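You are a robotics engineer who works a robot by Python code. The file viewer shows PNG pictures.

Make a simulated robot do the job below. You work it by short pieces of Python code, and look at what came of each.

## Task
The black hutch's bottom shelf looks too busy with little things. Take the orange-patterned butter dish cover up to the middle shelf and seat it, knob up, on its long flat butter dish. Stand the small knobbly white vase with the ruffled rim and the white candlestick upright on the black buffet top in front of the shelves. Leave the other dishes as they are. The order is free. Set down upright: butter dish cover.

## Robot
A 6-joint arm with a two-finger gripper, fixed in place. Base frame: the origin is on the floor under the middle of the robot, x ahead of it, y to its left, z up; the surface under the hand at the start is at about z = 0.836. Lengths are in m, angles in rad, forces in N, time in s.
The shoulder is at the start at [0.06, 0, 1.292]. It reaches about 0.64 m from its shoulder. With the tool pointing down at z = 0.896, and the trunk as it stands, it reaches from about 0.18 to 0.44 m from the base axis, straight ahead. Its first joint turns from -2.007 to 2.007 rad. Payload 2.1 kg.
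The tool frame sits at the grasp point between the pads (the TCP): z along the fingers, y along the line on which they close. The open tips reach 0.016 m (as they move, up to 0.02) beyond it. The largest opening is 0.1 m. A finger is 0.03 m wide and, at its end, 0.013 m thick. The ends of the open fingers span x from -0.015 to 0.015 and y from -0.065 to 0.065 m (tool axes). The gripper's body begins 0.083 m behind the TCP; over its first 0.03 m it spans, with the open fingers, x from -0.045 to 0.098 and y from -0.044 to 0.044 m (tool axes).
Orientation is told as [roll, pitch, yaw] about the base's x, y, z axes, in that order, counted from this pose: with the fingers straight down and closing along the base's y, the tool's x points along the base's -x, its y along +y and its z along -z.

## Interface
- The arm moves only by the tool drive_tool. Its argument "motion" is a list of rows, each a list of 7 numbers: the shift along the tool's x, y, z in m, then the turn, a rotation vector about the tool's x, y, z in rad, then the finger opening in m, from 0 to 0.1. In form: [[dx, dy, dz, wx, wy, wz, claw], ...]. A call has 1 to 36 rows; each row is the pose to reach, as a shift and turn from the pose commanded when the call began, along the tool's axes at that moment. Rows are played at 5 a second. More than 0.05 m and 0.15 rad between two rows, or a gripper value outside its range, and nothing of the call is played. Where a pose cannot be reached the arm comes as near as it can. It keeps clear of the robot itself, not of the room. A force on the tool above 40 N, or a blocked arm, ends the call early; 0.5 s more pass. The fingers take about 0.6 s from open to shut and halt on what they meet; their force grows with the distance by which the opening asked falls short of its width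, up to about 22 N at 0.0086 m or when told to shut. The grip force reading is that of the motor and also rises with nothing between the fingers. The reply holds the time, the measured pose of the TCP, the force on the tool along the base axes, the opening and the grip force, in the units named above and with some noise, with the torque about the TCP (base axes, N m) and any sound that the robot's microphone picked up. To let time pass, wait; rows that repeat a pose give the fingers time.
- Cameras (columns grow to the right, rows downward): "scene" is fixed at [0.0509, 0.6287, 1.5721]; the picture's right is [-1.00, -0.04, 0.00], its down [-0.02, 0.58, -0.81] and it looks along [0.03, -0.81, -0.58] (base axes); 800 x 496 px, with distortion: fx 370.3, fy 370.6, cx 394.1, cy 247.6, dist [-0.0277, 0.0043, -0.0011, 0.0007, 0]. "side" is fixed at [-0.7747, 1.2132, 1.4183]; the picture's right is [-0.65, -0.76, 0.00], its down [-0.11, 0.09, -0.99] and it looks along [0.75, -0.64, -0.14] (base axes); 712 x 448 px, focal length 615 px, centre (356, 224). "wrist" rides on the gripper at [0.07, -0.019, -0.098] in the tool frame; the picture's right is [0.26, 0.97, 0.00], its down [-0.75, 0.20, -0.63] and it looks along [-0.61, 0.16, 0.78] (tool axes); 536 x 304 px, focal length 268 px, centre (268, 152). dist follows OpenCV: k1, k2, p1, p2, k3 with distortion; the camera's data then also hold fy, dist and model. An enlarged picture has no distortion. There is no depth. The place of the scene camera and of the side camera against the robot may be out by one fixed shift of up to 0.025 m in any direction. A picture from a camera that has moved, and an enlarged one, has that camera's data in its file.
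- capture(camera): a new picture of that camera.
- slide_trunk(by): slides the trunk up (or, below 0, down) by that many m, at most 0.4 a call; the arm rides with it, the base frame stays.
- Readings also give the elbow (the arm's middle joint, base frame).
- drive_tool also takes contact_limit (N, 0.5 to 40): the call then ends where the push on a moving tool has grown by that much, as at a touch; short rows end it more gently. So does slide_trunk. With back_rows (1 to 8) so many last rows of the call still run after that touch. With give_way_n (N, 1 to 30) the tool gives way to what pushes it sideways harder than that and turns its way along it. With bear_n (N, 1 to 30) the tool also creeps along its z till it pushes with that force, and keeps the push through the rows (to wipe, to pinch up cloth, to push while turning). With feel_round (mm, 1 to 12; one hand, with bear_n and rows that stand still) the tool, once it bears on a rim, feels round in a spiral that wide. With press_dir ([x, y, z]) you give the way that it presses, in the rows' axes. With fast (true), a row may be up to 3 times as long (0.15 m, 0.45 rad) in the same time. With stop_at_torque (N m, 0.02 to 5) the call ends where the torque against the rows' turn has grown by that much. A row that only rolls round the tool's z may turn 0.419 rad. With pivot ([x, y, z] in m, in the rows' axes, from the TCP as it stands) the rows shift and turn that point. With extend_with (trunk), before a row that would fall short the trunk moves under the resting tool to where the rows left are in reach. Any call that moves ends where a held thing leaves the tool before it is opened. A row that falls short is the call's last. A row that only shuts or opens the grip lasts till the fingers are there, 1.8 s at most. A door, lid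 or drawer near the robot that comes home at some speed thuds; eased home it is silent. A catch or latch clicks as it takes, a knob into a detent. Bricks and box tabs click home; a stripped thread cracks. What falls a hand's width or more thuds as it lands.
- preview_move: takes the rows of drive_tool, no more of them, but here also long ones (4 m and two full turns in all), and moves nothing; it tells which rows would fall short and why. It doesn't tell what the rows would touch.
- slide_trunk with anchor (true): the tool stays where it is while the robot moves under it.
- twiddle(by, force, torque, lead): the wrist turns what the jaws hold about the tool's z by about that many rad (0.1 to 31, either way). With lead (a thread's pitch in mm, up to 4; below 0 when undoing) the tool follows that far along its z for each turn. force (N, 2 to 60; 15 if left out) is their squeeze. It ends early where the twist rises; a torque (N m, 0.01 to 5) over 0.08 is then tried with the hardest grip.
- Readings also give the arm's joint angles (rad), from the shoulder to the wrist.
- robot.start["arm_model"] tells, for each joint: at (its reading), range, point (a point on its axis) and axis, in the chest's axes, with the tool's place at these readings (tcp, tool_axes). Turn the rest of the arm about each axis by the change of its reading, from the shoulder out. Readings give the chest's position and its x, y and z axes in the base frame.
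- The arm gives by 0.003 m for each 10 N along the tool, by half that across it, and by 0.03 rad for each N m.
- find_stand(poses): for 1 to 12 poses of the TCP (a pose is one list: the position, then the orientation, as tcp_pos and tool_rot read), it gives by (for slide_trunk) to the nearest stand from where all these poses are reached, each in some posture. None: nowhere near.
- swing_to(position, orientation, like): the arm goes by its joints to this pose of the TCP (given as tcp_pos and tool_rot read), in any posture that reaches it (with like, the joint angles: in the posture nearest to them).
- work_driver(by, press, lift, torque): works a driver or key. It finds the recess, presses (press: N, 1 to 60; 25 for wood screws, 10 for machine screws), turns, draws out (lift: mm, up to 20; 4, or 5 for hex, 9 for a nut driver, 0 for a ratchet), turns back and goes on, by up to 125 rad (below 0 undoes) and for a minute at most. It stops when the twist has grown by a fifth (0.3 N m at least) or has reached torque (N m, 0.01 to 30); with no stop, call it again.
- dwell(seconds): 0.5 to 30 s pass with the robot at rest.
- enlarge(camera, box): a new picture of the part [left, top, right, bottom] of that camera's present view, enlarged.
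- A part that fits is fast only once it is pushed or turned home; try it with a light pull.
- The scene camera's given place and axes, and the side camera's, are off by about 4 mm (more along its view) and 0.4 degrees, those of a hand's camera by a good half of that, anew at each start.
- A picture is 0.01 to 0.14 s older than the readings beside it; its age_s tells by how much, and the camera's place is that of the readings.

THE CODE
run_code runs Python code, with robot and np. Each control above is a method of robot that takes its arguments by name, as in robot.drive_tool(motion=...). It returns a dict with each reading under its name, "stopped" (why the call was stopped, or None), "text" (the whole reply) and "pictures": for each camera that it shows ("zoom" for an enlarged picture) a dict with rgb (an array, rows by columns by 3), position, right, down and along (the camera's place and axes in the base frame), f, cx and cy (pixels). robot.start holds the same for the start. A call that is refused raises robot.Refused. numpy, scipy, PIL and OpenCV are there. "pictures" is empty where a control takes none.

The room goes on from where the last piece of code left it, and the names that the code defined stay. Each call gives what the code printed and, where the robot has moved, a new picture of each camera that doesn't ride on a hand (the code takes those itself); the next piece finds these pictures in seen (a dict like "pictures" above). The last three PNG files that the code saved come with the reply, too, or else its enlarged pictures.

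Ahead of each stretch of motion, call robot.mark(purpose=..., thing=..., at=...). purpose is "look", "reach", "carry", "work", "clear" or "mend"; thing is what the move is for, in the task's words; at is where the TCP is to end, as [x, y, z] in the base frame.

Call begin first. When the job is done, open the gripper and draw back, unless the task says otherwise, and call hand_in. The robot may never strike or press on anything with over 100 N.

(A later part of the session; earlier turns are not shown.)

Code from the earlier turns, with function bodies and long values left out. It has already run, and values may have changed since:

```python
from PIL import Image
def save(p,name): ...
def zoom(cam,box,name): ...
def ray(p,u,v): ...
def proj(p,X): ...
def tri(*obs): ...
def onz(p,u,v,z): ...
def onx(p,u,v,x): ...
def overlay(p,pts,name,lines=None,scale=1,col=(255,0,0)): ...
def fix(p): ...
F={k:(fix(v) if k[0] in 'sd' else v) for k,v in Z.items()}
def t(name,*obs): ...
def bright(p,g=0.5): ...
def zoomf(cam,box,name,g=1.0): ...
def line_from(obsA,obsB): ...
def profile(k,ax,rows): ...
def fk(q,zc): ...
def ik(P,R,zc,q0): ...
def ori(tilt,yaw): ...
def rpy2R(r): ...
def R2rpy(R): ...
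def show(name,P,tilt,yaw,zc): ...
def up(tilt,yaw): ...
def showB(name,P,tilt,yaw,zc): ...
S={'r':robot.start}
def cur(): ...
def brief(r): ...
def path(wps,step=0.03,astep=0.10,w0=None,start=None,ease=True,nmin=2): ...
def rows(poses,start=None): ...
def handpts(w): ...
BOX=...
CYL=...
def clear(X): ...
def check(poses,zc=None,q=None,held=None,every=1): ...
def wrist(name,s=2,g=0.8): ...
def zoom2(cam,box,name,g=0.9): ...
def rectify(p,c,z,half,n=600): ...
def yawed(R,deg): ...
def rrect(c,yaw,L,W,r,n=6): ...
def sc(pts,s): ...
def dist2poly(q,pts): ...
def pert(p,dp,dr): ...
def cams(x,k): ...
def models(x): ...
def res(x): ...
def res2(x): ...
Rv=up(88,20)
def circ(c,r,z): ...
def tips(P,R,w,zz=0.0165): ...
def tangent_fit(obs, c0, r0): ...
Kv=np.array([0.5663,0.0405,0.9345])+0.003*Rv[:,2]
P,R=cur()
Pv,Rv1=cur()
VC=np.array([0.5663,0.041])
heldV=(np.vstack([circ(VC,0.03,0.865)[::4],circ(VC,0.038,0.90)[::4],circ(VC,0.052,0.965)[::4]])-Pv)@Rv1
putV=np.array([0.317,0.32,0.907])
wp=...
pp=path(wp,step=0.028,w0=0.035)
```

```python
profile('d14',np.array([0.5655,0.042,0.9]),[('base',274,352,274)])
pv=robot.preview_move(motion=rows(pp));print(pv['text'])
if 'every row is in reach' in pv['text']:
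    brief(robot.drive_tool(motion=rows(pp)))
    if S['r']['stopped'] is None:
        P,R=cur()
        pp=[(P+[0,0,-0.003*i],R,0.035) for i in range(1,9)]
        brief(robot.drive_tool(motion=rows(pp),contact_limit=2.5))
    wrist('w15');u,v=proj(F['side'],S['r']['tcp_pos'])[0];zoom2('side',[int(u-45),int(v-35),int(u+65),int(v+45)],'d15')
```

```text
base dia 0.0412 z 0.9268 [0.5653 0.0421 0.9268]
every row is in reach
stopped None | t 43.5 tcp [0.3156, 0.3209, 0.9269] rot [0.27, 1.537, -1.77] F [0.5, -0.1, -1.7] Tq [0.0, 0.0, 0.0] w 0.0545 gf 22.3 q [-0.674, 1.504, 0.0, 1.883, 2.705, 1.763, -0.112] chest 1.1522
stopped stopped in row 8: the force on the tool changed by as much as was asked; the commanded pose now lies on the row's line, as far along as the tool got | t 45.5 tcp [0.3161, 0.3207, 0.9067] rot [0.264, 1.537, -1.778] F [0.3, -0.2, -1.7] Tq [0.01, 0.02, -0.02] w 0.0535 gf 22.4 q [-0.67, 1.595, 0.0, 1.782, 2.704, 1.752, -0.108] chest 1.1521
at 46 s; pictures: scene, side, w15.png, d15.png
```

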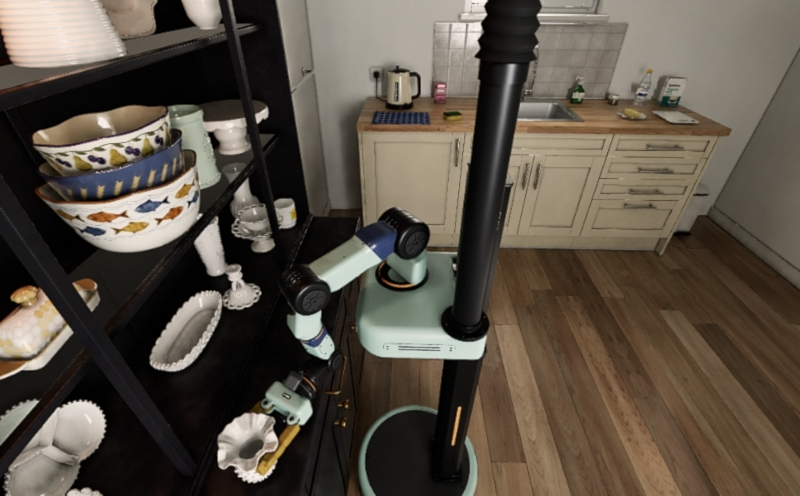

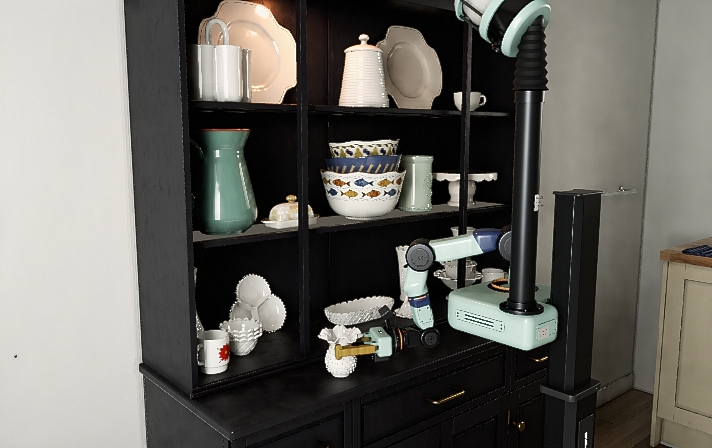

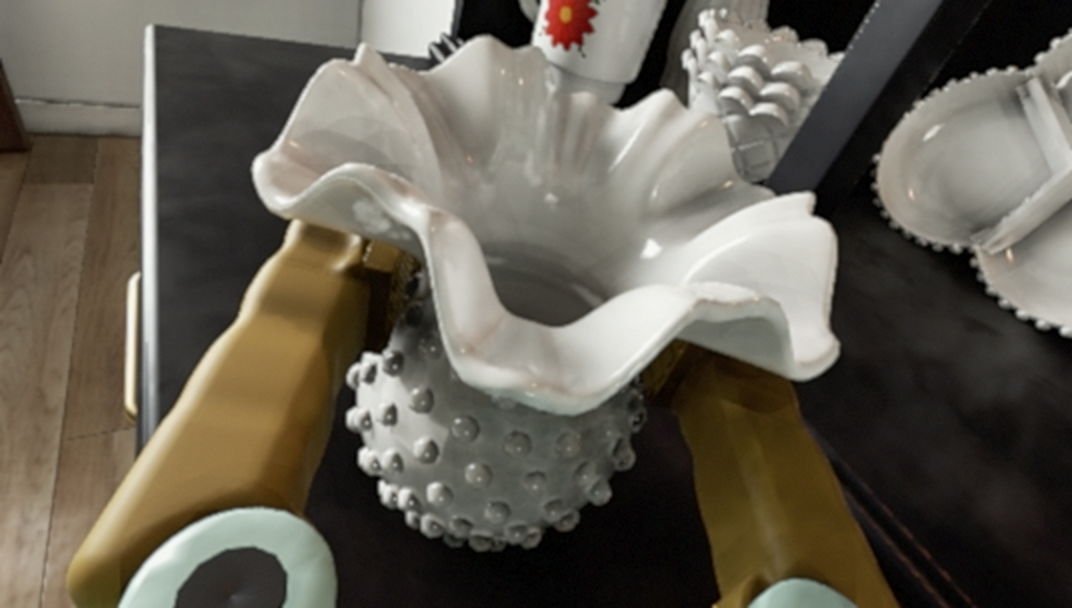

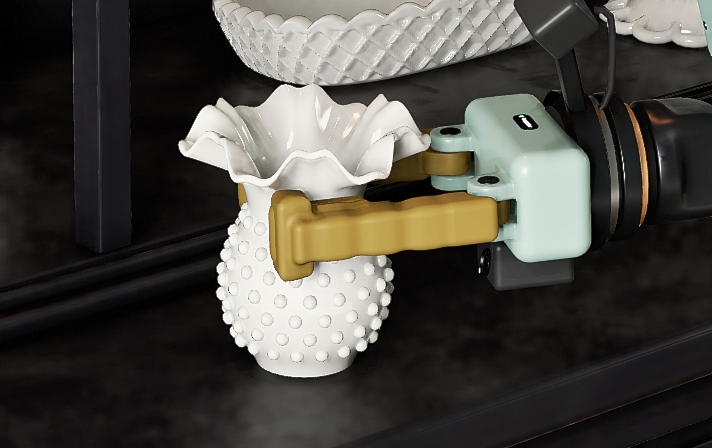

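```python
P,R=cur()
VP=(P-0.003*R[:,2])[:2];CYL['vase_ruffle']=(VP,.052,.926,.95);CYL['vase_body']=(VP,.036,.836,.892)
dirb=np.array([np.cos(np.radians(67)),np.sin(np.radians(67)),0])
back=P-0.085*dirb+[0,0,0.001]
robot.mark(purpose='clear',thing='small knobbly white vase',at=[float(a) for a in back])
p1=[(P+[0,0,-0.0008],R,0.062),(P+[0,0,-0.0008],R,0.094),(P+[0,0,-0.0008],R,0.094)]
p1+=path([(back,yawed(R,5),0.094)],step=0.022,w0=0.094)
q=check(p1)
Rc=up(84,3);Kc=np.array([0.506,-0.109,0.934]);prec=Kc-0.06*Rc[:,2]
wp=[(np.array([0.315,0.15,0.945]),up(85,60),0.085),(np.array([0.385,0.0,0.955]),up(84,33),0.075),(np.array([0.425,-0.095,0.945]),up(84,9),0.066),(prec,Rc,0.066)]
p2=path(wp,step=0.04,start=p1[-1][:2],w0=0.094)
q=check(p2,q=q)
print(robot.preview_move(motion=rows(p1+p2))['text'])
```

```text
0 [0.316 0.321 0.906] w0.062 [-0.68  1.6   1.78  2.71  1.75 -0.11] e0.000 wr [0.22 0.12 0.91] vase_body 0.000 vase_ruffle 0.004 
1 [0.316 0.321 0.906] w0.094 [-0.68  1.6   1.78  2.71  1.75 -0.11] e0.000 wr [0.22 0.12 0.91] vase_ruffle 0.004 vase_body 0.011 
2 [0.316 0.321 0.906] w0.094 [-0.68  1.6   1.78  2.71  1.75 -0.11] e0.000 wr [0.22 0.12 0.91] vase_ruffle 0.004 vase_body 0.011 
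3 [0.313 0.312 0.907] w0.094 [-0.64  1.6   1.81  2.67  1.78 -0.13] e0.000 wr [0.21 0.12 0.91] vase_ruffle 0.003 vase_body 0.012 
4 [0.306 0.297 0.907] w0.094 [-0.58  1.6   1.86  2.58  1.82 -0.18] e0.000 wr [0.21 0.1  0.91] vase_ruffle 0.004 vase_body 0.010 
5 [0.298 0.279 0.907] w0.094 [-0.49  1.62  1.92  2.46  1.85 -0.25] e0.000 wr [0.21 0.08 0.91] vase_ruffle 0.004 vase_body 0.015 
6 [0.29  0.26  0.907] w0.094 [-0.39  1.63  1.96  2.32  1.85 -0.33] e0.000 wr [0.2  0.06 0.91] vase_ruffle 0.012 vase_body 0.028 
7 [0.285 0.248 0.908] w0.094 [-0.31  1.64  1.99  2.22  1.84 -0.39] e0.000 wr [0.2  0.04 0.91] vase_ruffle 0.021 buffet 0.030 
8 [0.283 0.242 0.908] w0.094 [-0.27  1.64  2.    2.18  1.84 -0.41] e0.000 wr [0.2  0.04 0.91] vase_ruffle 0.025 buffet 0.030 
0 [0.288 0.228 0.915] w0.092 [-0.18  1.6   2.05  2.11  1.8  -0.44] e0.000 wr [0.2  0.03 0.93] vase_ruffle 0.030 buffet 0.038 
1 [0.296 0.201 0.928] w0.090 [-0.02  1.53  2.14  2.    1.74 -0.48] e0.000 wr [0.2  0.   0.94] vase_ruffle 0.042 buffet 0.053 
2 [0.308 0.167 0.942] w0.086 [ 0.18  1.44  2.21  1.89  1.65 -0.49] e0.000 wr [ 0.21 -0.03  0.96] vase_ruffle 0.063 buffet 0.067 
3 [0.323 0.132 0.947] w0.084 [ 0.35  1.4   2.22  1.8   1.59 -0.46] e0.000 wr [ 0.21 -0.05  0.97] shelf0 0.071 buffet 0.074 
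4 [0.338 0.097 0.95 ] w0.081 [ 0.48  1.37  2.21  1.77  1.56 -0.42] e0.000 wr [ 0.2  -0.08  0.97] shelf0 0.072 buffet 0.077 
5 [0.353 0.067 0.953] w0.079 [ 0.57  1.34  2.19  1.77  1.55 -0.38] e0.000 wr [ 0.2  -0.09  0.97] shelf0 0.074 buffet 0.080 
6 [0.367 0.039 0.954] w0.078 [ 0.64  1.33  2.17  1.81  1.55 -0.35] e0.000 wr [ 0.2  -0.11  0.98] shelf0 0.075 buffet 0.082 
7 [0.379 0.013 0.955] w0.076 [ 0.68  1.32  2.15  1.86  1.56 -0.32] e0.000 wr [ 0.2  -0.12  0.98] shelf0 0.076 candlebase 0.081 
8 [ 0.39  -0.012  0.955] w0.074 [ 0.71  1.31  2.14  1.92  1.57 -0.29] e0.000 wr [ 0.2  -0.12  0.98] candlebase 0.062 candle 0.073 
9 [ 0.398 -0.036  0.953] w0.071 [ 0.74  1.31  2.12  1.98  1.58 -0.27] e0.000 wr [ 0.2  -0.13  0.98] candlebase 0.050 candle 0.054 
10 [ 0.406 -0.058  0.951] w0.069 [ 0.75  1.33  2.1   2.06  1.6  -0.25] e0.000 wr [ 0.2  -0.13  0.97] candle 0.043 candlebase 0.043 
11 [ 0.415 -0.079  0.948] w0.067 [ 0.74  1.34  2.08  2.17  1.62 -0.23] e0.000 wr [ 0.2  -0.13  0.97] candle 0.039 candlebase 0.039 
12 [ 0.427 -0.097  0.945] w0.066 [ 0.71  1.35  2.04  2.3   1.64 -0.19] e0.000 wr [ 0.21 -0.13  0.97] candle 0.035 candlebase 0.035 
13 [ 0.44  -0.108  0.942] w0.066 [ 0.66  1.36  2.    2.41  1.63 -0.15] e0.000 wr [ 0.22 -0.13  0.96] candle 0.031 candlebase 0.032 
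14 [ 0.446 -0.112  0.94 ] w0.066 [ 0.63  1.37  1.98  2.46  1.63 -0.13] e0.000 wr [ 0.23 -0.12  0.96] candle 0.029 candlebase 0.030 
every row is in reach
at 46 s; pictures: scene, side
```

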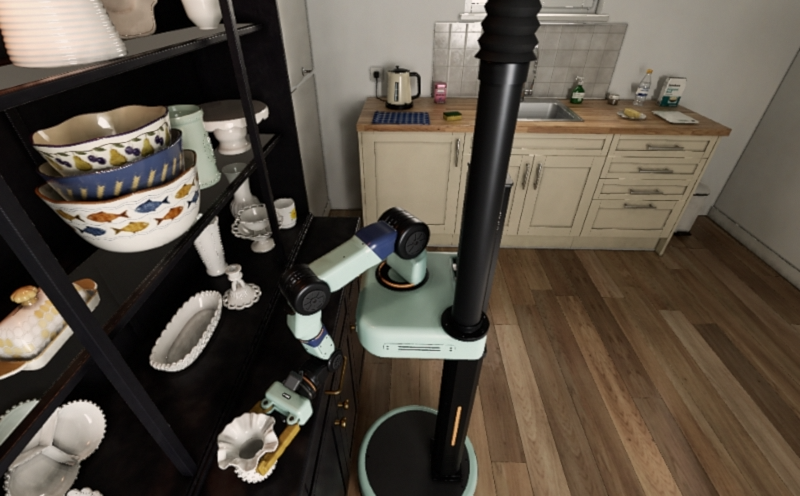

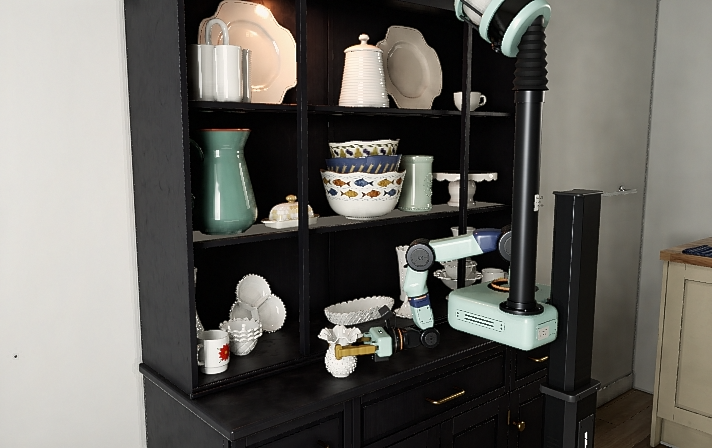

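```python
back=P-0.085*dirb+[0,0,-0.002]
p1=[(P+[0,0,-0.0008],R,0.062),(P+[0,0,-0.0008],R,0.094),(P+[0,0,-0.002],R,0.094)]
p1+=path([(back,yawed(R,5),0.094)],step=0.022,w0=0.094,start=(P+[0,0,-0.003],R))
brief(robot.drive_tool(motion=rows(p1)))
u,v=proj(F['side'],[*VP,0.9])[0];zoom2('side',[int(u-45),int(v-35),int(u+65),int(v+45)],'d16')
if S['r']['stopped'] is None:
    robot.mark(purpose='reach',thing='white candlestick',at=[float(a) for a in Kc])
    wp=[(np.array([0.32,0.15,0.94]),up(85,60),0.085),(np.array([0.392,0.0,0.95]),up(84,33),0.075),(np.array([0.428,-0.095,0.943]),up(84,9),0.066),(prec,Rc,0.066)]
    p2=path(wp,step=0.04,w0=0.094)
    brief(robot.drive_tool(motion=rows(p2)))
    wrist('w17');zoom2('side',[380,265,470,330],'d17')
```

```text
stopped None | t 49.6 tcp [0.2844, 0.2404, 0.9057] rot [0.166, 1.536, -1.79] F [0.3, 0.8, 0.4] Tq [-0.01, 0.01, 0.02] w 0.0938 gf 0.1 q [-0.248, 1.653, 0.0, 1.979, 2.157, 1.824, -0.408] chest 1.1522
stopped None | t 53.4 tcp [0.4479, -0.1107, 0.9391] rot [-0.046, 1.465, -3.137] F [1.6, 0.1, 0.0] Tq [0.03, 0.01, 0.0] w 0.0666 gf 0.0 q [0.625, 1.375, 0.0, 1.97, 2.468, 1.627, -0.122] chest 1.1522
at 53 s; pictures: scene, side, d16.png, w17.png, d17.png
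```

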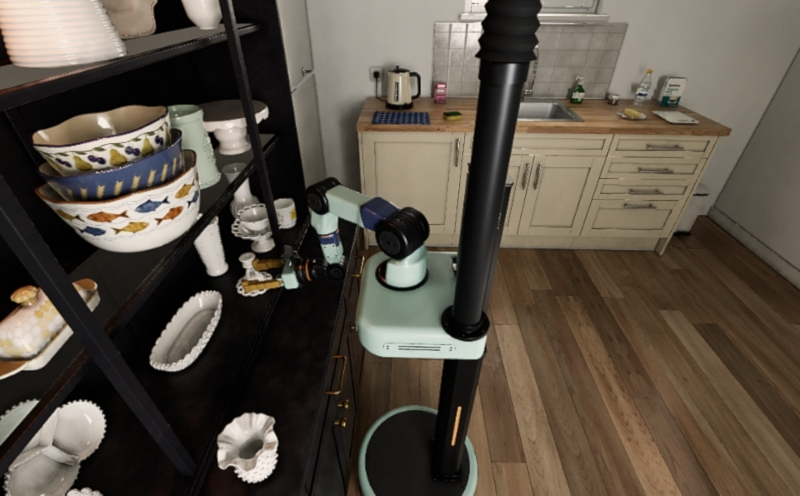

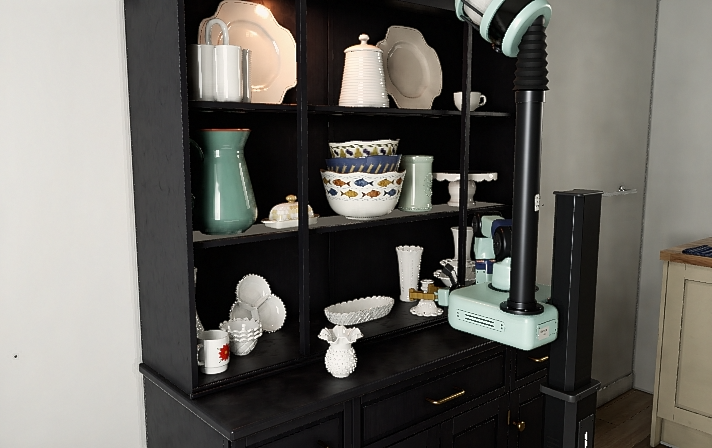

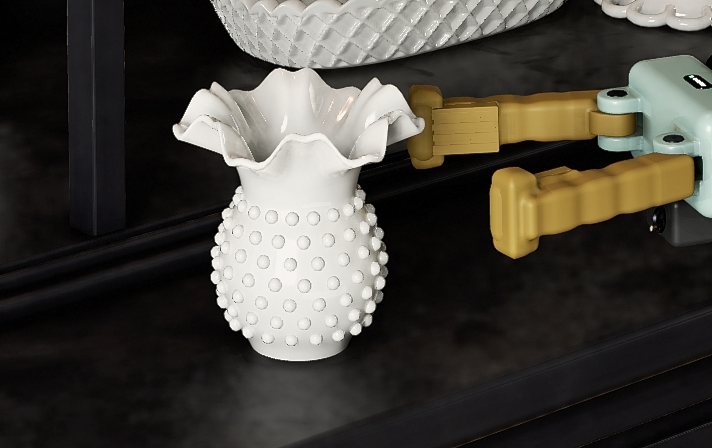

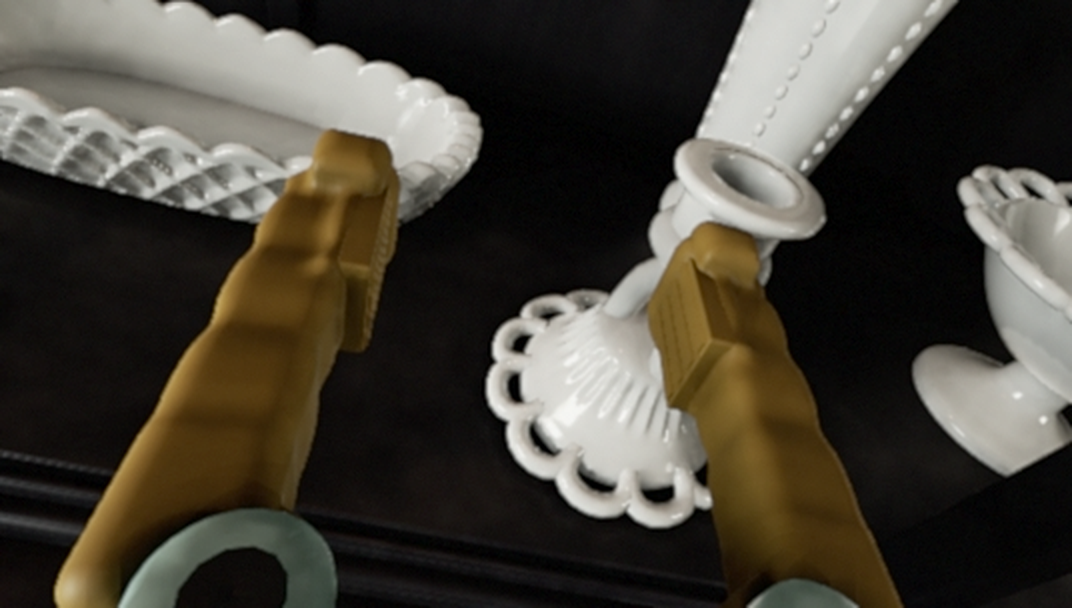

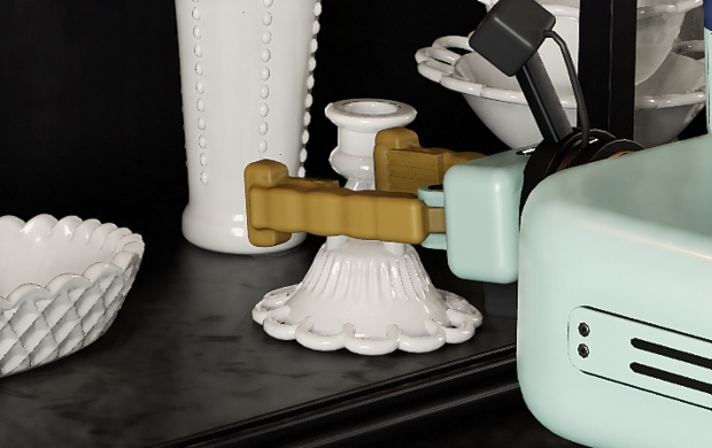

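```python
print(S['r']['text'])
check(p2,q=np.array([-0.248, 1.653, 0.0, 1.979, 2.157, 1.824, -0.408]))
zoom2('scene',[190,225,310,315],'s17')
t('candle top',('w17',750/2,180/2),('d17',370,107))
a=F['side']['rgb'].astype(int);b=seen['side']['rgb'].astype(int)
Image.fromarray(np.hstack([a[220:400,180:520],b[220:400,180:520]]).astype(np.uint8)).resize((1360,360),Image.LANCZOS).save('a.png')
a=F['scene']['rgb'].astype(int);b=seen['scene']['rgb'].astype(int)
Image.fromarray(np.hstack([a[150:400,130:340],b[150:400,130:340]]).astype(np.uint8)).resize((1260,750),Image.LANCZOS).save('b.png')
```

```text
time_s: 53.4
tcp_pos: [0.4479, -0.1107, 0.9391]
tool_rot: [-0.046, 1.465, -3.137]
wrist_force: [1.6, 0.1, 0.0]
ft_torque: [0.03, 0.01, 0.0]
width: 0.0666
grasp_force: 0.0
joint angles: [0.625, 1.375, 0.0, 1.97, 2.468, 1.627, -0.122]
elbow: [0.2356, -0.1305, 1.1659]
joints allow a turn about the tool's z of: [3.142, -2.793]
trunk travel left (down, up): [-0.787, 0.203]
chest position: [0.0002, 0.0009, 1.1522]
chest axes: [[1.0, 0.0, 0.0001], [0.0, 1.0, -0.0002], [-0.0001, 0.0002, 1.0]]
0 [0.29  0.226 0.913] w0.092 [-0.16  1.61  2.04  2.1   1.79 -0.44] e0.000 wr [0.2  0.02 0.92] vase_ruffle 0.029 buffet 0.036 
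1 [0.3   0.199 0.925] w0.090 [-0.01  1.54  2.12  1.99  1.72 -0.47] e0.000 wr [0.21 0.   0.94] vase_ruffle 0.041 buffet 0.050 
2 [0.313 0.165 0.937] w0.086 [ 0.18  1.46  2.18  1.89  1.64 -0.47] e0.000 wr [ 0.21 -0.03  0.96] vase_ruffle 0.062 buffet 0.063 
3 [0.329 0.131 0.942] w0.084 [ 0.34  1.41  2.18  1.81  1.59 -0.43] e0.000 wr [ 0.21 -0.05  0.96] shelf0 0.065 buffet 0.069 
4 [0.345 0.097 0.945] w0.081 [ 0.47  1.38  2.16  1.78  1.56 -0.39] e0.000 wr [ 0.21 -0.08  0.97] shelf0 0.066 buffet 0.072 
5 [0.36  0.066 0.948] w0.079 [ 0.55  1.36  2.14  1.79  1.55 -0.35] e0.000 wr [ 0.21 -0.09  0.97] shelf0 0.069 buffet 0.075 
6 [0.374 0.039 0.949] w0.078 [ 0.61  1.34  2.13  1.83  1.55 -0.32] e0.000 wr [ 0.21 -0.11  0.97] shelf0 0.070 buffet 0.077 
7 [0.387 0.013 0.95 ] w0.076 [ 0.66  1.33  2.11  1.88  1.56 -0.29] e0.000 wr [ 0.21 -0.12  0.97] shelf0 0.071 candlebase 0.074 
8 [ 0.397 -0.013  0.95 ] w0.074 [ 0.69  1.33  2.09  1.94  1.57 -0.27] e0.000 wr [ 0.21 -0.12  0.97] candlebase 0.055 candle 0.068 
9 [ 0.405 -0.036  0.949] w0.071 [ 0.72  1.33  2.08  2.    1.58 -0.25] e0.000 wr [ 0.21 -0.13  0.97] candlebase 0.043 candle 0.049 
10 [ 0.411 -0.059  0.947] w0.069 [ 0.73  1.34  2.07  2.08  1.6  -0.24] e0.000 wr [ 0.2  -0.13  0.97] candle 0.038 candlebase 0.038 
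11 [ 0.419 -0.079  0.945] w0.067 [ 0.73  1.35  2.05  2.18  1.62 -0.22] e0.000 wr [ 0.21 -0.13  0.97] candle 0.035 candlebase 0.036 
12 [ 0.43  -0.097  0.943] w0.066 [ 0.7   1.36  2.03  2.31  1.63 -0.18] e0.000 wr [ 0.21 -0.13  0.97] candle 0.032 candlebase 0.033 
13 [ 0.441 -0.108  0.941] w0.066 [ 0.66  1.36  2.    2.41  1.63 -0.15] e0.000 wr [ 0.22 -0.13  0.96] candle 0.030 candlebase 0.031 
14 [ 0.446 -0.112  0.94 ] w0.066 [ 0.63  1.37  1.98  2.46  1.63 -0.13] e0.000 wr [ 0.23 -0.12  0.96] candle 0.029 candlebase 0.030 
candle top [ 0.4836 -0.1576  0.9598] [0.0005, 0.0005]
at 53 s; pictures: s17.png, a.png, b.png
```

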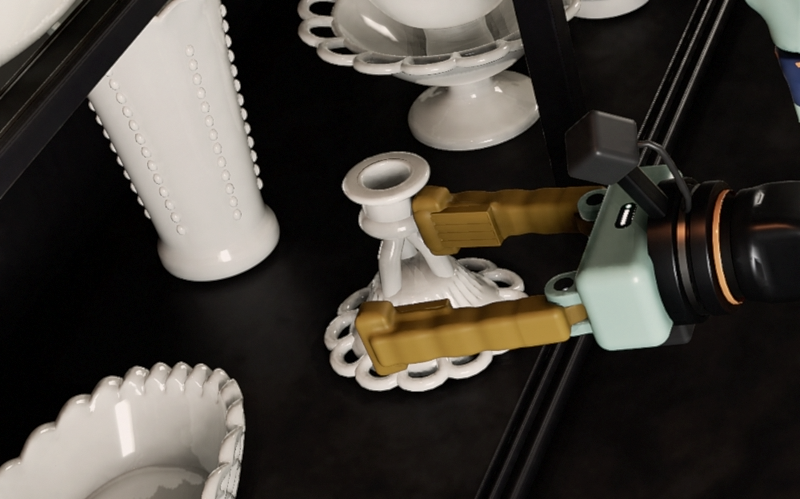

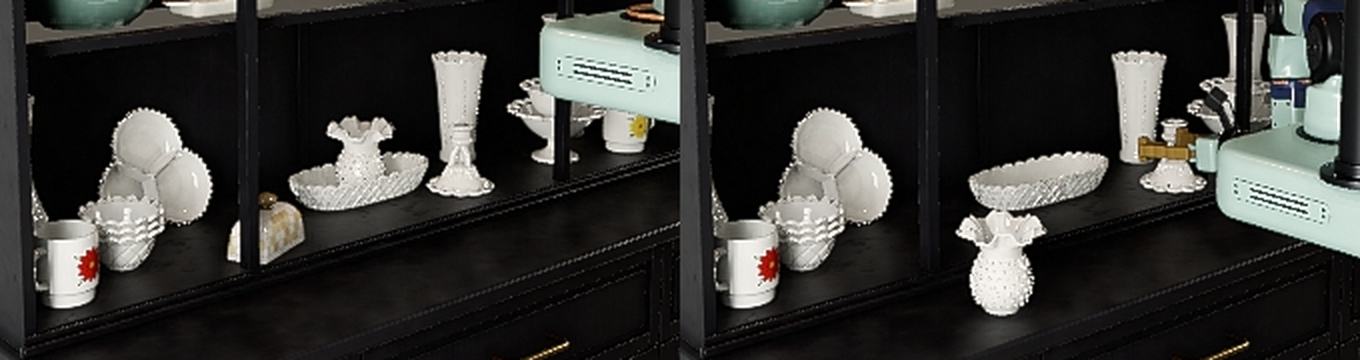

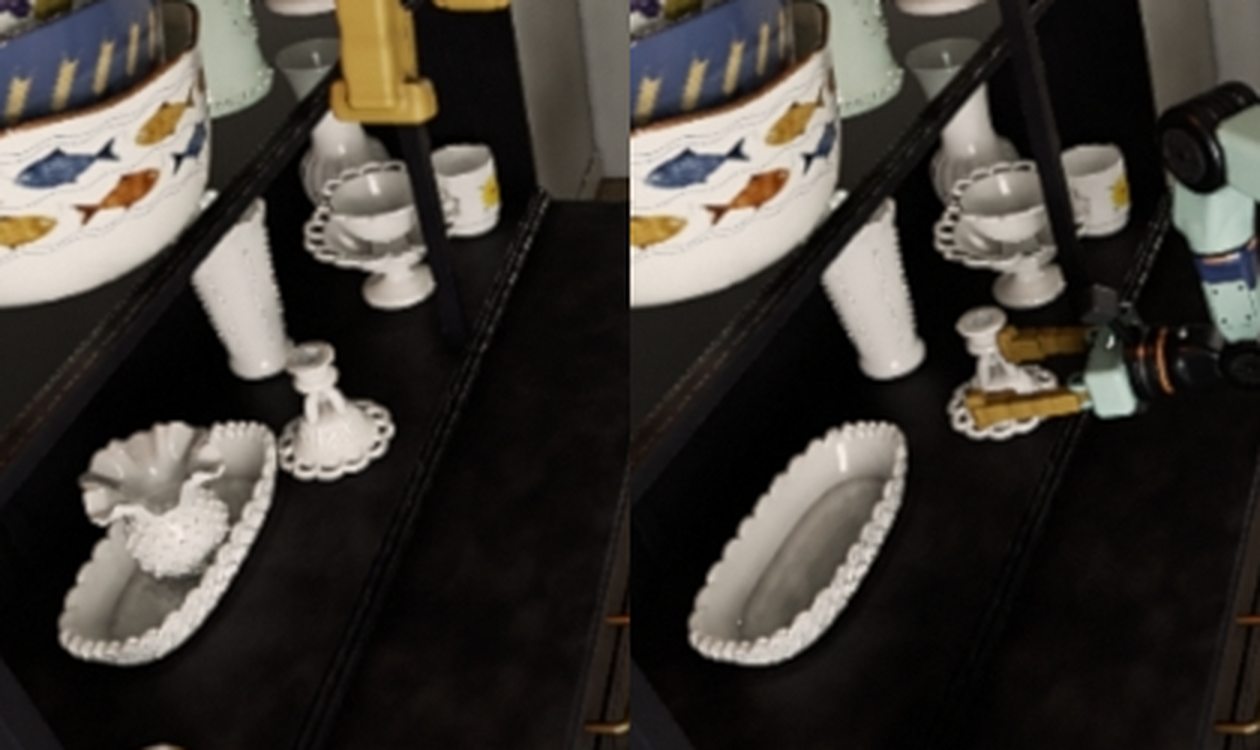

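```python
zoom2('wrist',[230,55,430,275],'w17z')
Cn=np.array([0.4836,-0.1576,0.96])
profile('d17',Cn,[('rim',325,417,110),('base',252,482,315)])
P,R=cur()
L=[circ(Cn,0.02,0.958),circ(Cn,0.0173,0.935),circ(Cn,0.051,0.866)]
overlay(F['w17z'],None,'a.png',L,scale=2);overlay(F['d17'],None,'b.png',L+tips(P,R,0.0666,0.019),scale=1.5)
print(R.T@(np.array([0.4836,-0.1576,0.935])-P))
overlay(F['d16'],None,'c.png',[circ([.506,-.109],0.051,0.863),circ(Cn,0.051,0.863)])
```

```text
rim dia 0.0406 z 0.9590 [ 0.4833 -0.1576  0.959 ]
   base dia 0.1022 z 0.8654 [ 0.4828 -0.1564  0.8654]
[-0.0003  0.0487  0.0335]
at 53 s; pictures: a.png, b.png, c.png
```

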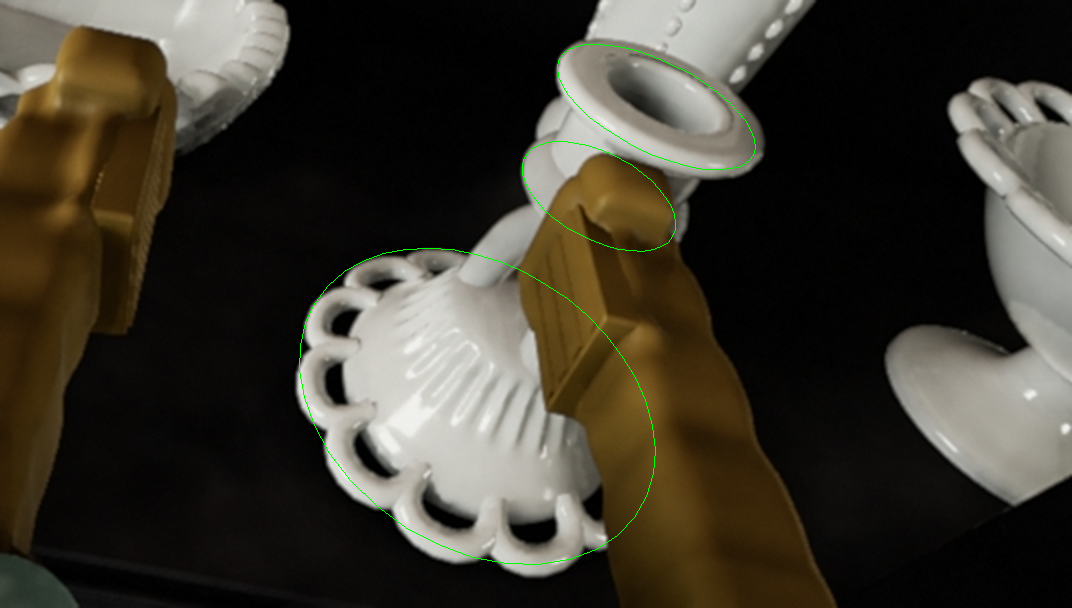

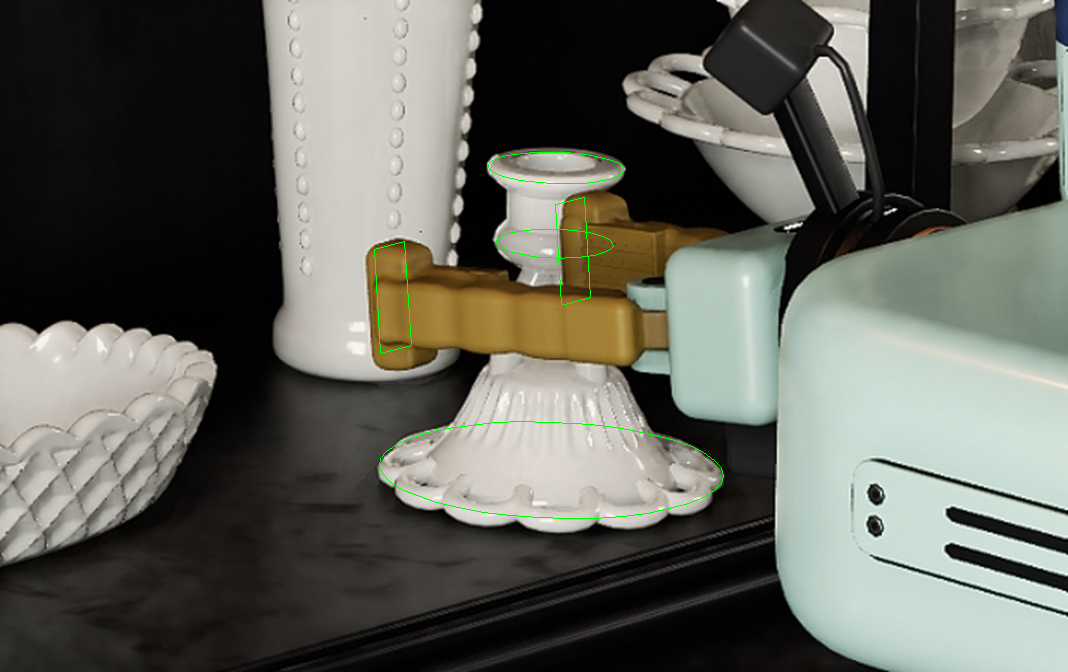

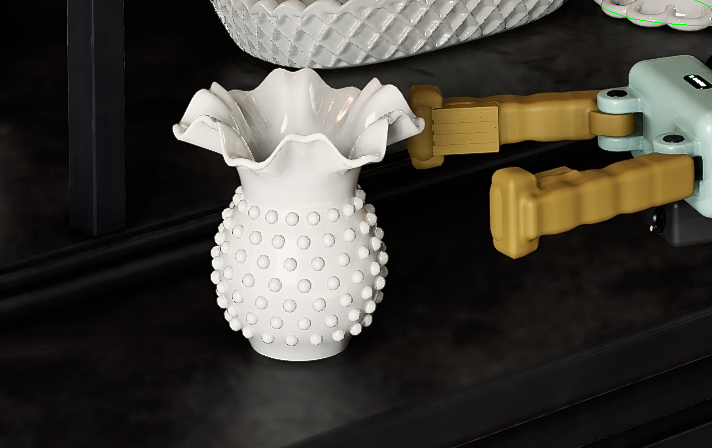

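```python
CYL['candle']=(Cn[:2],.0205,.86,.961);CYL['candlebase']=(Cn[:2],.052,.86,.895)
Rc=up(84,-3);Kc=np.array([0.4836,-0.1576,0.935])
prec=Kc-0.052*Rc[:,2]
robot.mark(purpose='mend',thing='white candlestick',at=[float(a) for a in prec])
P,R=cur()
wp=[(P-0.016*R[:,2],R,0.066),(np.array([0.429,-0.130,0.9405]),up(84,1),0.066),(prec,Rc,0.066)]
pp=path(wp,step=0.01,w0=0.066)
check(pp)
pv=robot.preview_move(motion=rows(pp));print(pv['text'])
if 'every row is in reach' in pv['text']:
    brief(robot.drive_tool(motion=rows(pp),contact_limit=3))
    wrist('w18');zoom2('side',[380,265,470,330],'d18')
```

```text
0 [ 0.444 -0.111  0.94 ] w0.066 [ 0.63  1.37  1.99  2.46  1.64 -0.13] e0.000 wr [ 0.23 -0.12  0.96] candle 0.000 candlebase 0.027 
1 [ 0.438 -0.111  0.94 ] w0.066 [ 0.65  1.37  2.02  2.44  1.65 -0.15] e0.000 wr [ 0.22 -0.12  0.96] candle 0.002 candlebase 0.028 
2 [ 0.431 -0.114  0.941] w0.066 [ 0.68  1.37  2.04  2.41  1.66 -0.17] e0.000 wr [ 0.21 -0.12  0.96] candle 0.009 candlebase 0.029 
3 [ 0.429 -0.122  0.941] w0.066 [ 0.71  1.37  2.03  2.4   1.65 -0.17] e0.000 wr [ 0.21 -0.13  0.96] candle 0.011 candlebase 0.029 
4 [ 0.429 -0.13   0.94 ] w0.066 [ 0.73  1.37  2.01  2.4   1.64 -0.16] e0.000 wr [ 0.21 -0.13  0.96] candle 0.013 candlebase 0.028 
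5 [ 0.429 -0.139  0.94 ] w0.066 [ 0.74  1.37  2.    2.41  1.63 -0.15] e0.000 wr [ 0.21 -0.14  0.96] candle 0.015 candlebase 0.028 
6 [ 0.43  -0.147  0.94 ] w0.066 [ 0.75  1.37  1.99  2.42  1.63 -0.14] e0.000 wr [ 0.21 -0.14  0.96] candle 0.020 candlebase 0.028 
7 [ 0.431 -0.152  0.94 ] w0.066 [ 0.75  1.37  1.98  2.44  1.62 -0.13] e0.000 wr [ 0.21 -0.14  0.96] candle 0.023 candlebase 0.028 
8 [ 0.432 -0.155  0.94 ] w0.066 [ 0.75  1.37  1.97  2.45  1.62 -0.13] e0.000 wr [ 0.21 -0.14  0.96] candle 0.024 candlebase 0.028 
every row is in reach
stopped None | t 56.4 tcp [0.4315, -0.1547, 0.9387] rot [0.019, 1.468, 3.111] F [-0.3, -0.6, -0.2] Tq [0.02, 0.01, 0.0] w 0.0666 gf 0.1 q [0.761, 1.374, 0.0, 1.965, 2.431, 1.618, -0.131] chest 1.1522
at 56 s; pictures: scene, side, w18.png, d18.png
```

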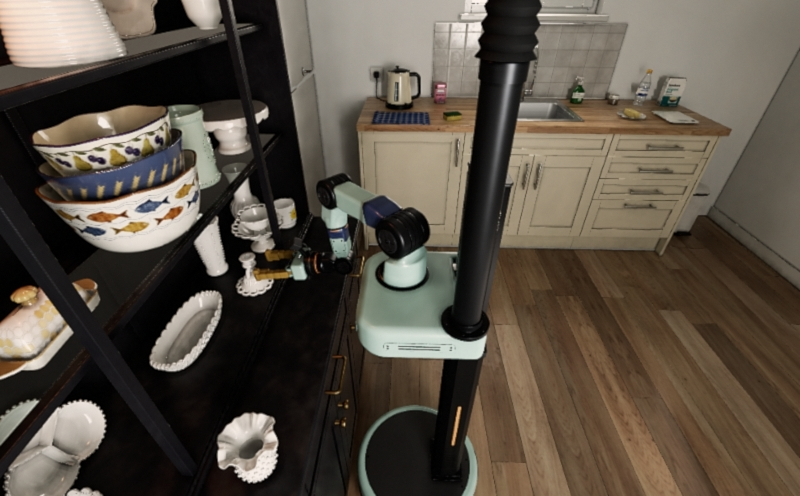

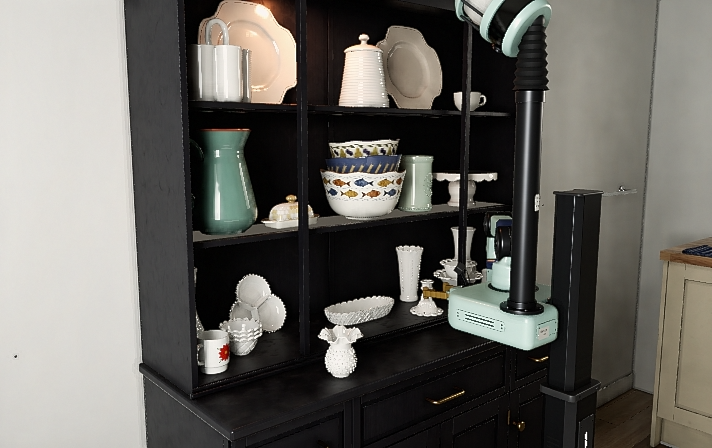

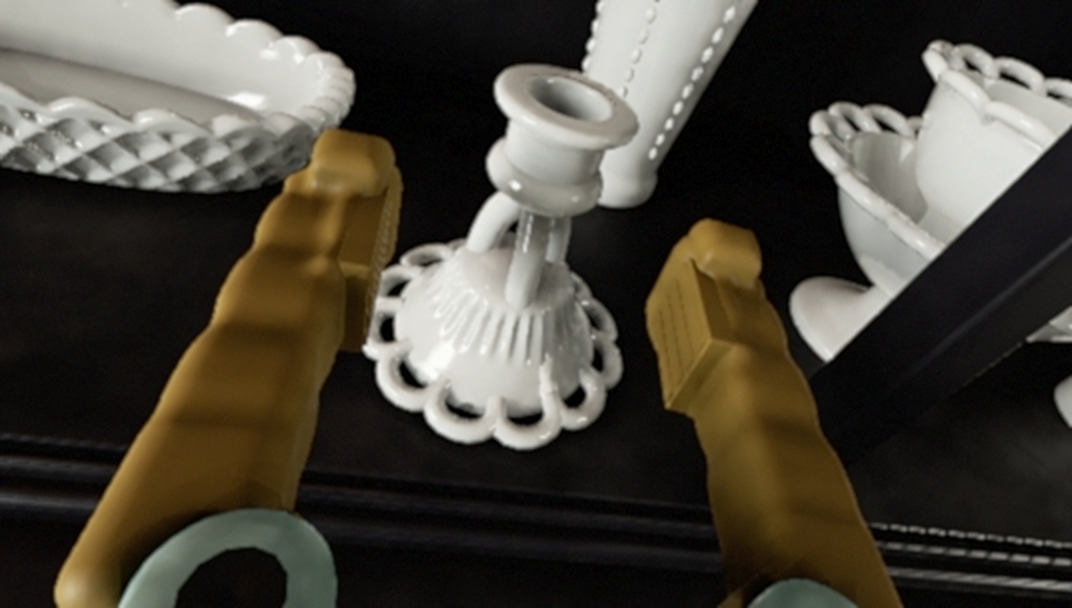

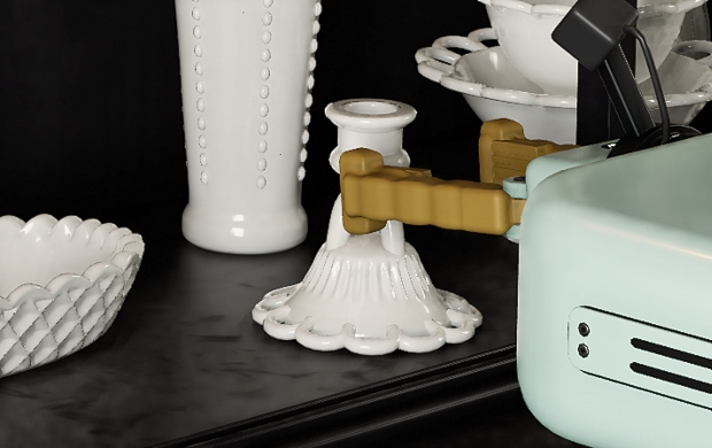

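```python
X=t('candle top',('w18',569/2,98/2),('w17',750/2,180/2),('d18',370,107))
Kc=np.array([X[0]+0.001,X[1],0.9355])
robot.mark(purpose='reach',thing='white candlestick',at=[float(a) for a in Kc])
pp=path([(Kc,Rc,0.058)],step=0.015,w0=0.066)
brief(robot.drive_tool(motion=rows(pp),contact_limit=3))
wrist('w19');zoom2('side',[380,265,470,330],'d19')
P,R=cur();print(proj(F['w19'],X)*2)
```

```text
candle top [ 0.484  -0.1578  0.96  ] [0.0005, 0.0008, 0.0003]
stopped None | t 59.2 tcp [0.4852, -0.1579, 0.936] rot [0.022, 1.466, 3.108] F [0.0, 0.6, 1.0] Tq [-0.03, 0.02, 0.01] w 0.0581 gf 0.1 q [0.616, 1.396, 0.0, 1.731, 2.578, 1.454, 0.005] chest 1.1522
[[581.356  205.5228]]
at 59 s; pictures: scene, side, w19.png, d19.png
```

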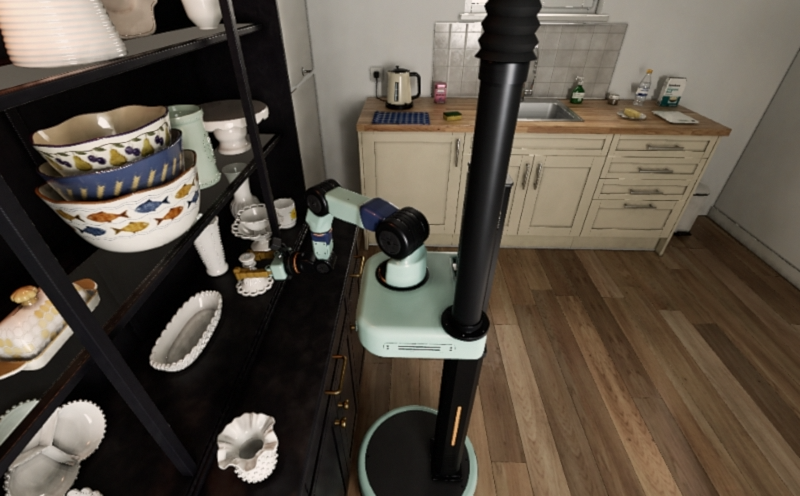

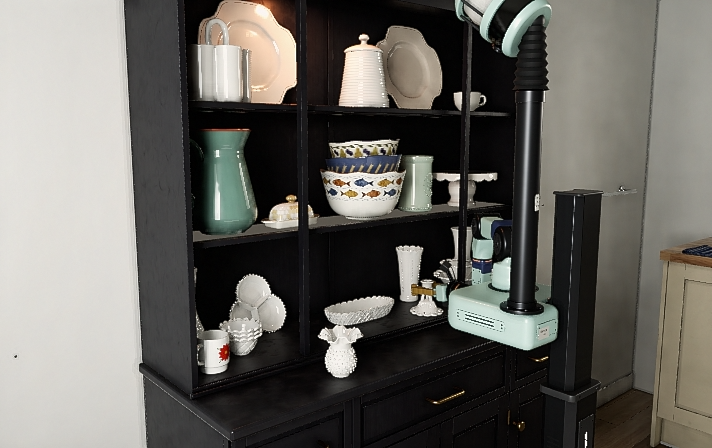

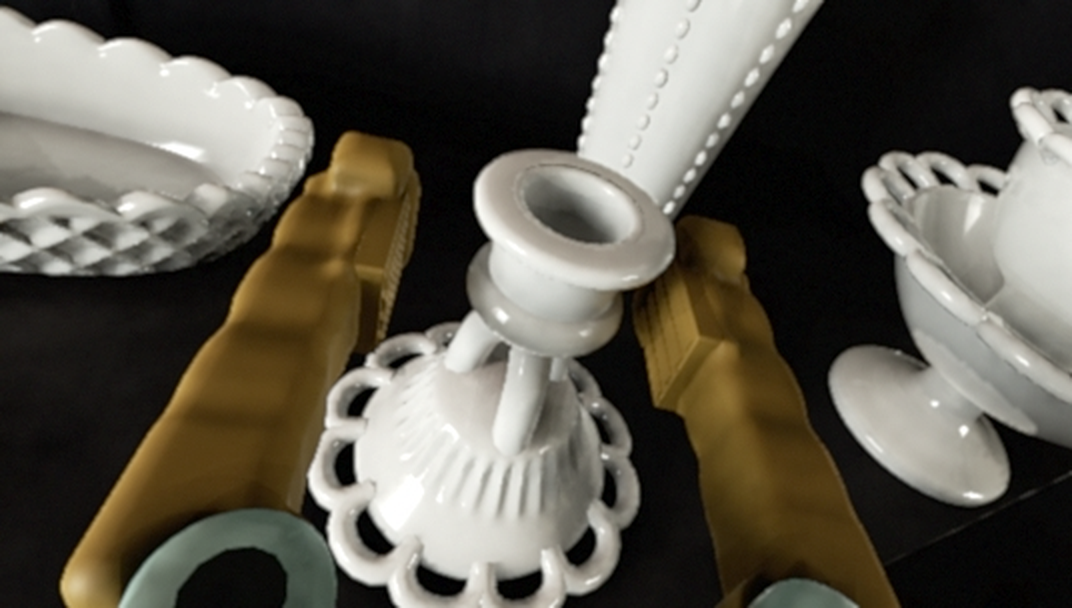

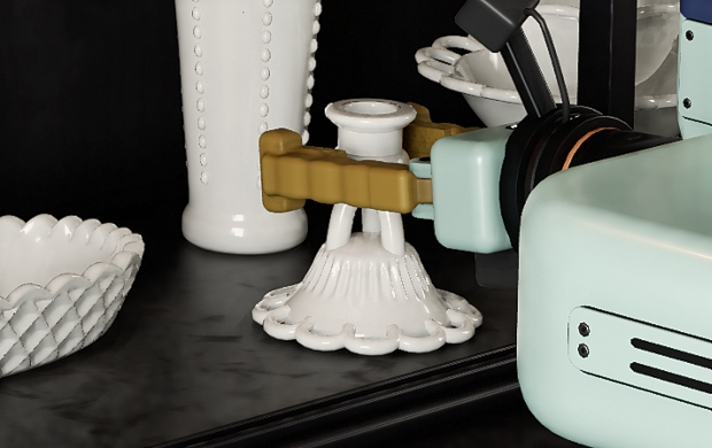

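```python
P,R=cur()
pp=[(P+[0,-0.001,-0.0005],R,0.044),(P+[0,-0.001,-0.0005],R,0.015)]
brief(robot.drive_tool(motion=rows(pp)))
wrist('w20')
Pc,Rc1=cur()
heldK=(np.vstack([circ(X,0.051,0.862)[::3],circ(X,0.02,0.96)[::4]])-Pc)@Rc1
for k in ('candle','candlebase'): CYL.pop(k,None)
BOX['oval']=([0.512,-0.095,0.86],[0.63,0.175,0.909])
putC=np.array([0.318,0.085,Pc[2]-0.0245])
wp=[(Pc+[-0.002,0.002,0.022],yawed(Rc1,0.5),0.015),(np.array([0.455,-0.105,0.972]),yawed(Rc1,13),0.015),(np.array([0.412,-0.02,0.968]),yawed(Rc1,35),0.015),(np.array([0.345,0.06,0.945]),yawed(Rc1,61),0.015),(putC+[0,0,0.011],yawed(Rc1,70),0.015)]
pp=path(wp,step=0.025,astep=0.09,w0=0.015)
q=check(pp+[(putC,yawed(Rc1,70),0.015)],held=heldK)
print(robot.preview_move(motion=rows(pp))['text'])
```

```text
stopped None | t 60.1 tcp [0.4849, -0.1587, 0.9362] rot [0.014, 1.466, 3.104] F [-0.1, -1.6, 0.7] Tq [0.02, 0.01, -0.02] w 0.0284 gf 21.9 q [0.62, 1.396, 0.0, 1.726, 2.574, 1.45, 0.009] chest 1.1519
0 [ 0.484 -0.158  0.947] w0.015 [0.62 1.35 1.78 2.57 1.45 0.01] e0.000 wr [ 0.27 -0.15  0.97] post2 0.039 oval 0.046  held shelf0 0.011 oval 0.020
1 [ 0.48  -0.152  0.963] w0.015 [0.63 1.27 1.86 2.53 1.46 0.  ] e0.000 wr [ 0.26 -0.15  0.99] post2 0.045 oval 0.052  held oval 0.014 shelf0 0.027
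2 [ 0.469 -0.132  0.969] w0.015 [ 0.65  1.24  1.94  2.43  1.49 -0.02] e0.000 wr [ 0.25 -0.15  0.99] oval 0.052 post2 0.060  held oval 0.008 shelf0 0.033
3 [ 0.458 -0.111  0.972] w0.015 [ 0.67  1.22  1.99  2.33  1.51 -0.05] e0.000 wr [ 0.24 -0.14  0.99] oval 0.059 post2 0.075  held oval 0.007 shelf0 0.036
4 [ 0.448 -0.092  0.972] w0.015 [ 0.68  1.22  2.02  2.23  1.53 -0.08] e0.000 wr [ 0.24 -0.14  0.99] oval 0.063 shelf0 0.079  held oval 0.016 shelf0 0.036
5 [ 0.439 -0.072  0.971] w0.015 [ 0.69  1.22  2.04  2.14  1.53 -0.1 ] e0.000 wr [ 0.23 -0.14  0.99] oval 0.066 shelf0 0.080  held oval 0.024 shelf0 0.035
6 [ 0.43  -0.053  0.97 ] w0.015 [ 0.69  1.23  2.05  2.06  1.53 -0.12] e0.000 wr [ 0.23 -0.14  0.99] oval 0.072 shelf0 0.080  held oval 0.032 shelf0 0.034
7 [ 0.42  -0.034  0.969] w0.015 [ 0.68  1.23  2.06  1.98  1.52 -0.14] e0.000 wr [ 0.23 -0.14  0.99] oval 0.078 shelf0 0.080  held shelf0 0.033 oval 0.042
8 [ 0.41  -0.017  0.968] w0.015 [ 0.68  1.24  2.06  1.89  1.51 -0.15] e0.000 wr [ 0.23 -0.14  0.99] shelf0 0.080 oval 0.085  held shelf0 0.031 oval 0.053
9 [ 0.398 -0.     0.965] w0.015 [ 0.68  1.25  2.06  1.81  1.5  -0.16] e0.000 wr [ 0.23 -0.13  0.99] shelf0 0.081 buffet 0.093  held shelf0 0.029 buffet 0.055
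10 [0.386 0.015 0.962] w0.015 [ 0.68  1.27  2.05  1.73  1.49 -0.17] e0.000 wr [ 0.23 -0.13  0.99] shelf0 0.080 buffet 0.090  held shelf0 0.026 buffet 0.052
11 [0.373 0.03  0.958] w0.015 [ 0.67  1.29  2.03  1.66  1.48 -0.18] e0.000 wr [ 0.23 -0.13  0.98] shelf0 0.079 buffet 0.085  held shelf0 0.021 buffet 0.047
12 [0.36  0.044 0.952] w0.015 [ 0.66  1.31  2.01  1.58  1.47 -0.19] e0.000 wr [ 0.23 -0.13  0.98] shelf0 0.074 buffet 0.080  held shelf0 0.016 buffet 0.042
13 [0.346 0.059 0.946] w0.015 [ 0.64  1.34  1.99  1.52  1.45 -0.19] e0.000 wr [ 0.23 -0.13  0.97] shelf0 0.072 buffet 0.073  held shelf0 0.011 buffet 0.035
14 [0.332 0.073 0.936] w0.015 [ 0.62  1.39  1.95  1.46  1.44 -0.2 ] e0.000 wr [ 0.23 -0.12  0.96] buffet 0.063 shelf0 0.070  held shelf0 0.021 buffet 0.025
15 [0.322 0.081 0.927] w0.015 [ 0.6   1.43  1.92  1.42  1.43 -0.21] e0.000 wr [ 0.23 -0.12  0.95] buffet 0.055 shelf0 0.070  held buffet 0.017 shelf0 0.031
16 [0.318 0.085 0.923] w0.015 [ 0.59  1.45  1.9   1.41  1.43 -0.21] e0.000 wr [ 0.23 -0.12  0.95] buffet 0.051 shelf0 0.070  held buffet 0.013 shelf0 0.035
17 [0.318 0.085 0.912] w0.015 [ 0.59  1.5   1.85  1.41  1.43 -0.21] e0.000 wr [ 0.23 -0.12  0.93] buffet 0.040 shelf0 0.064  held buffet 0.002 shelf0 0.035
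every row is in reach
at 60 s; pictures: scene, side, w20.png
```

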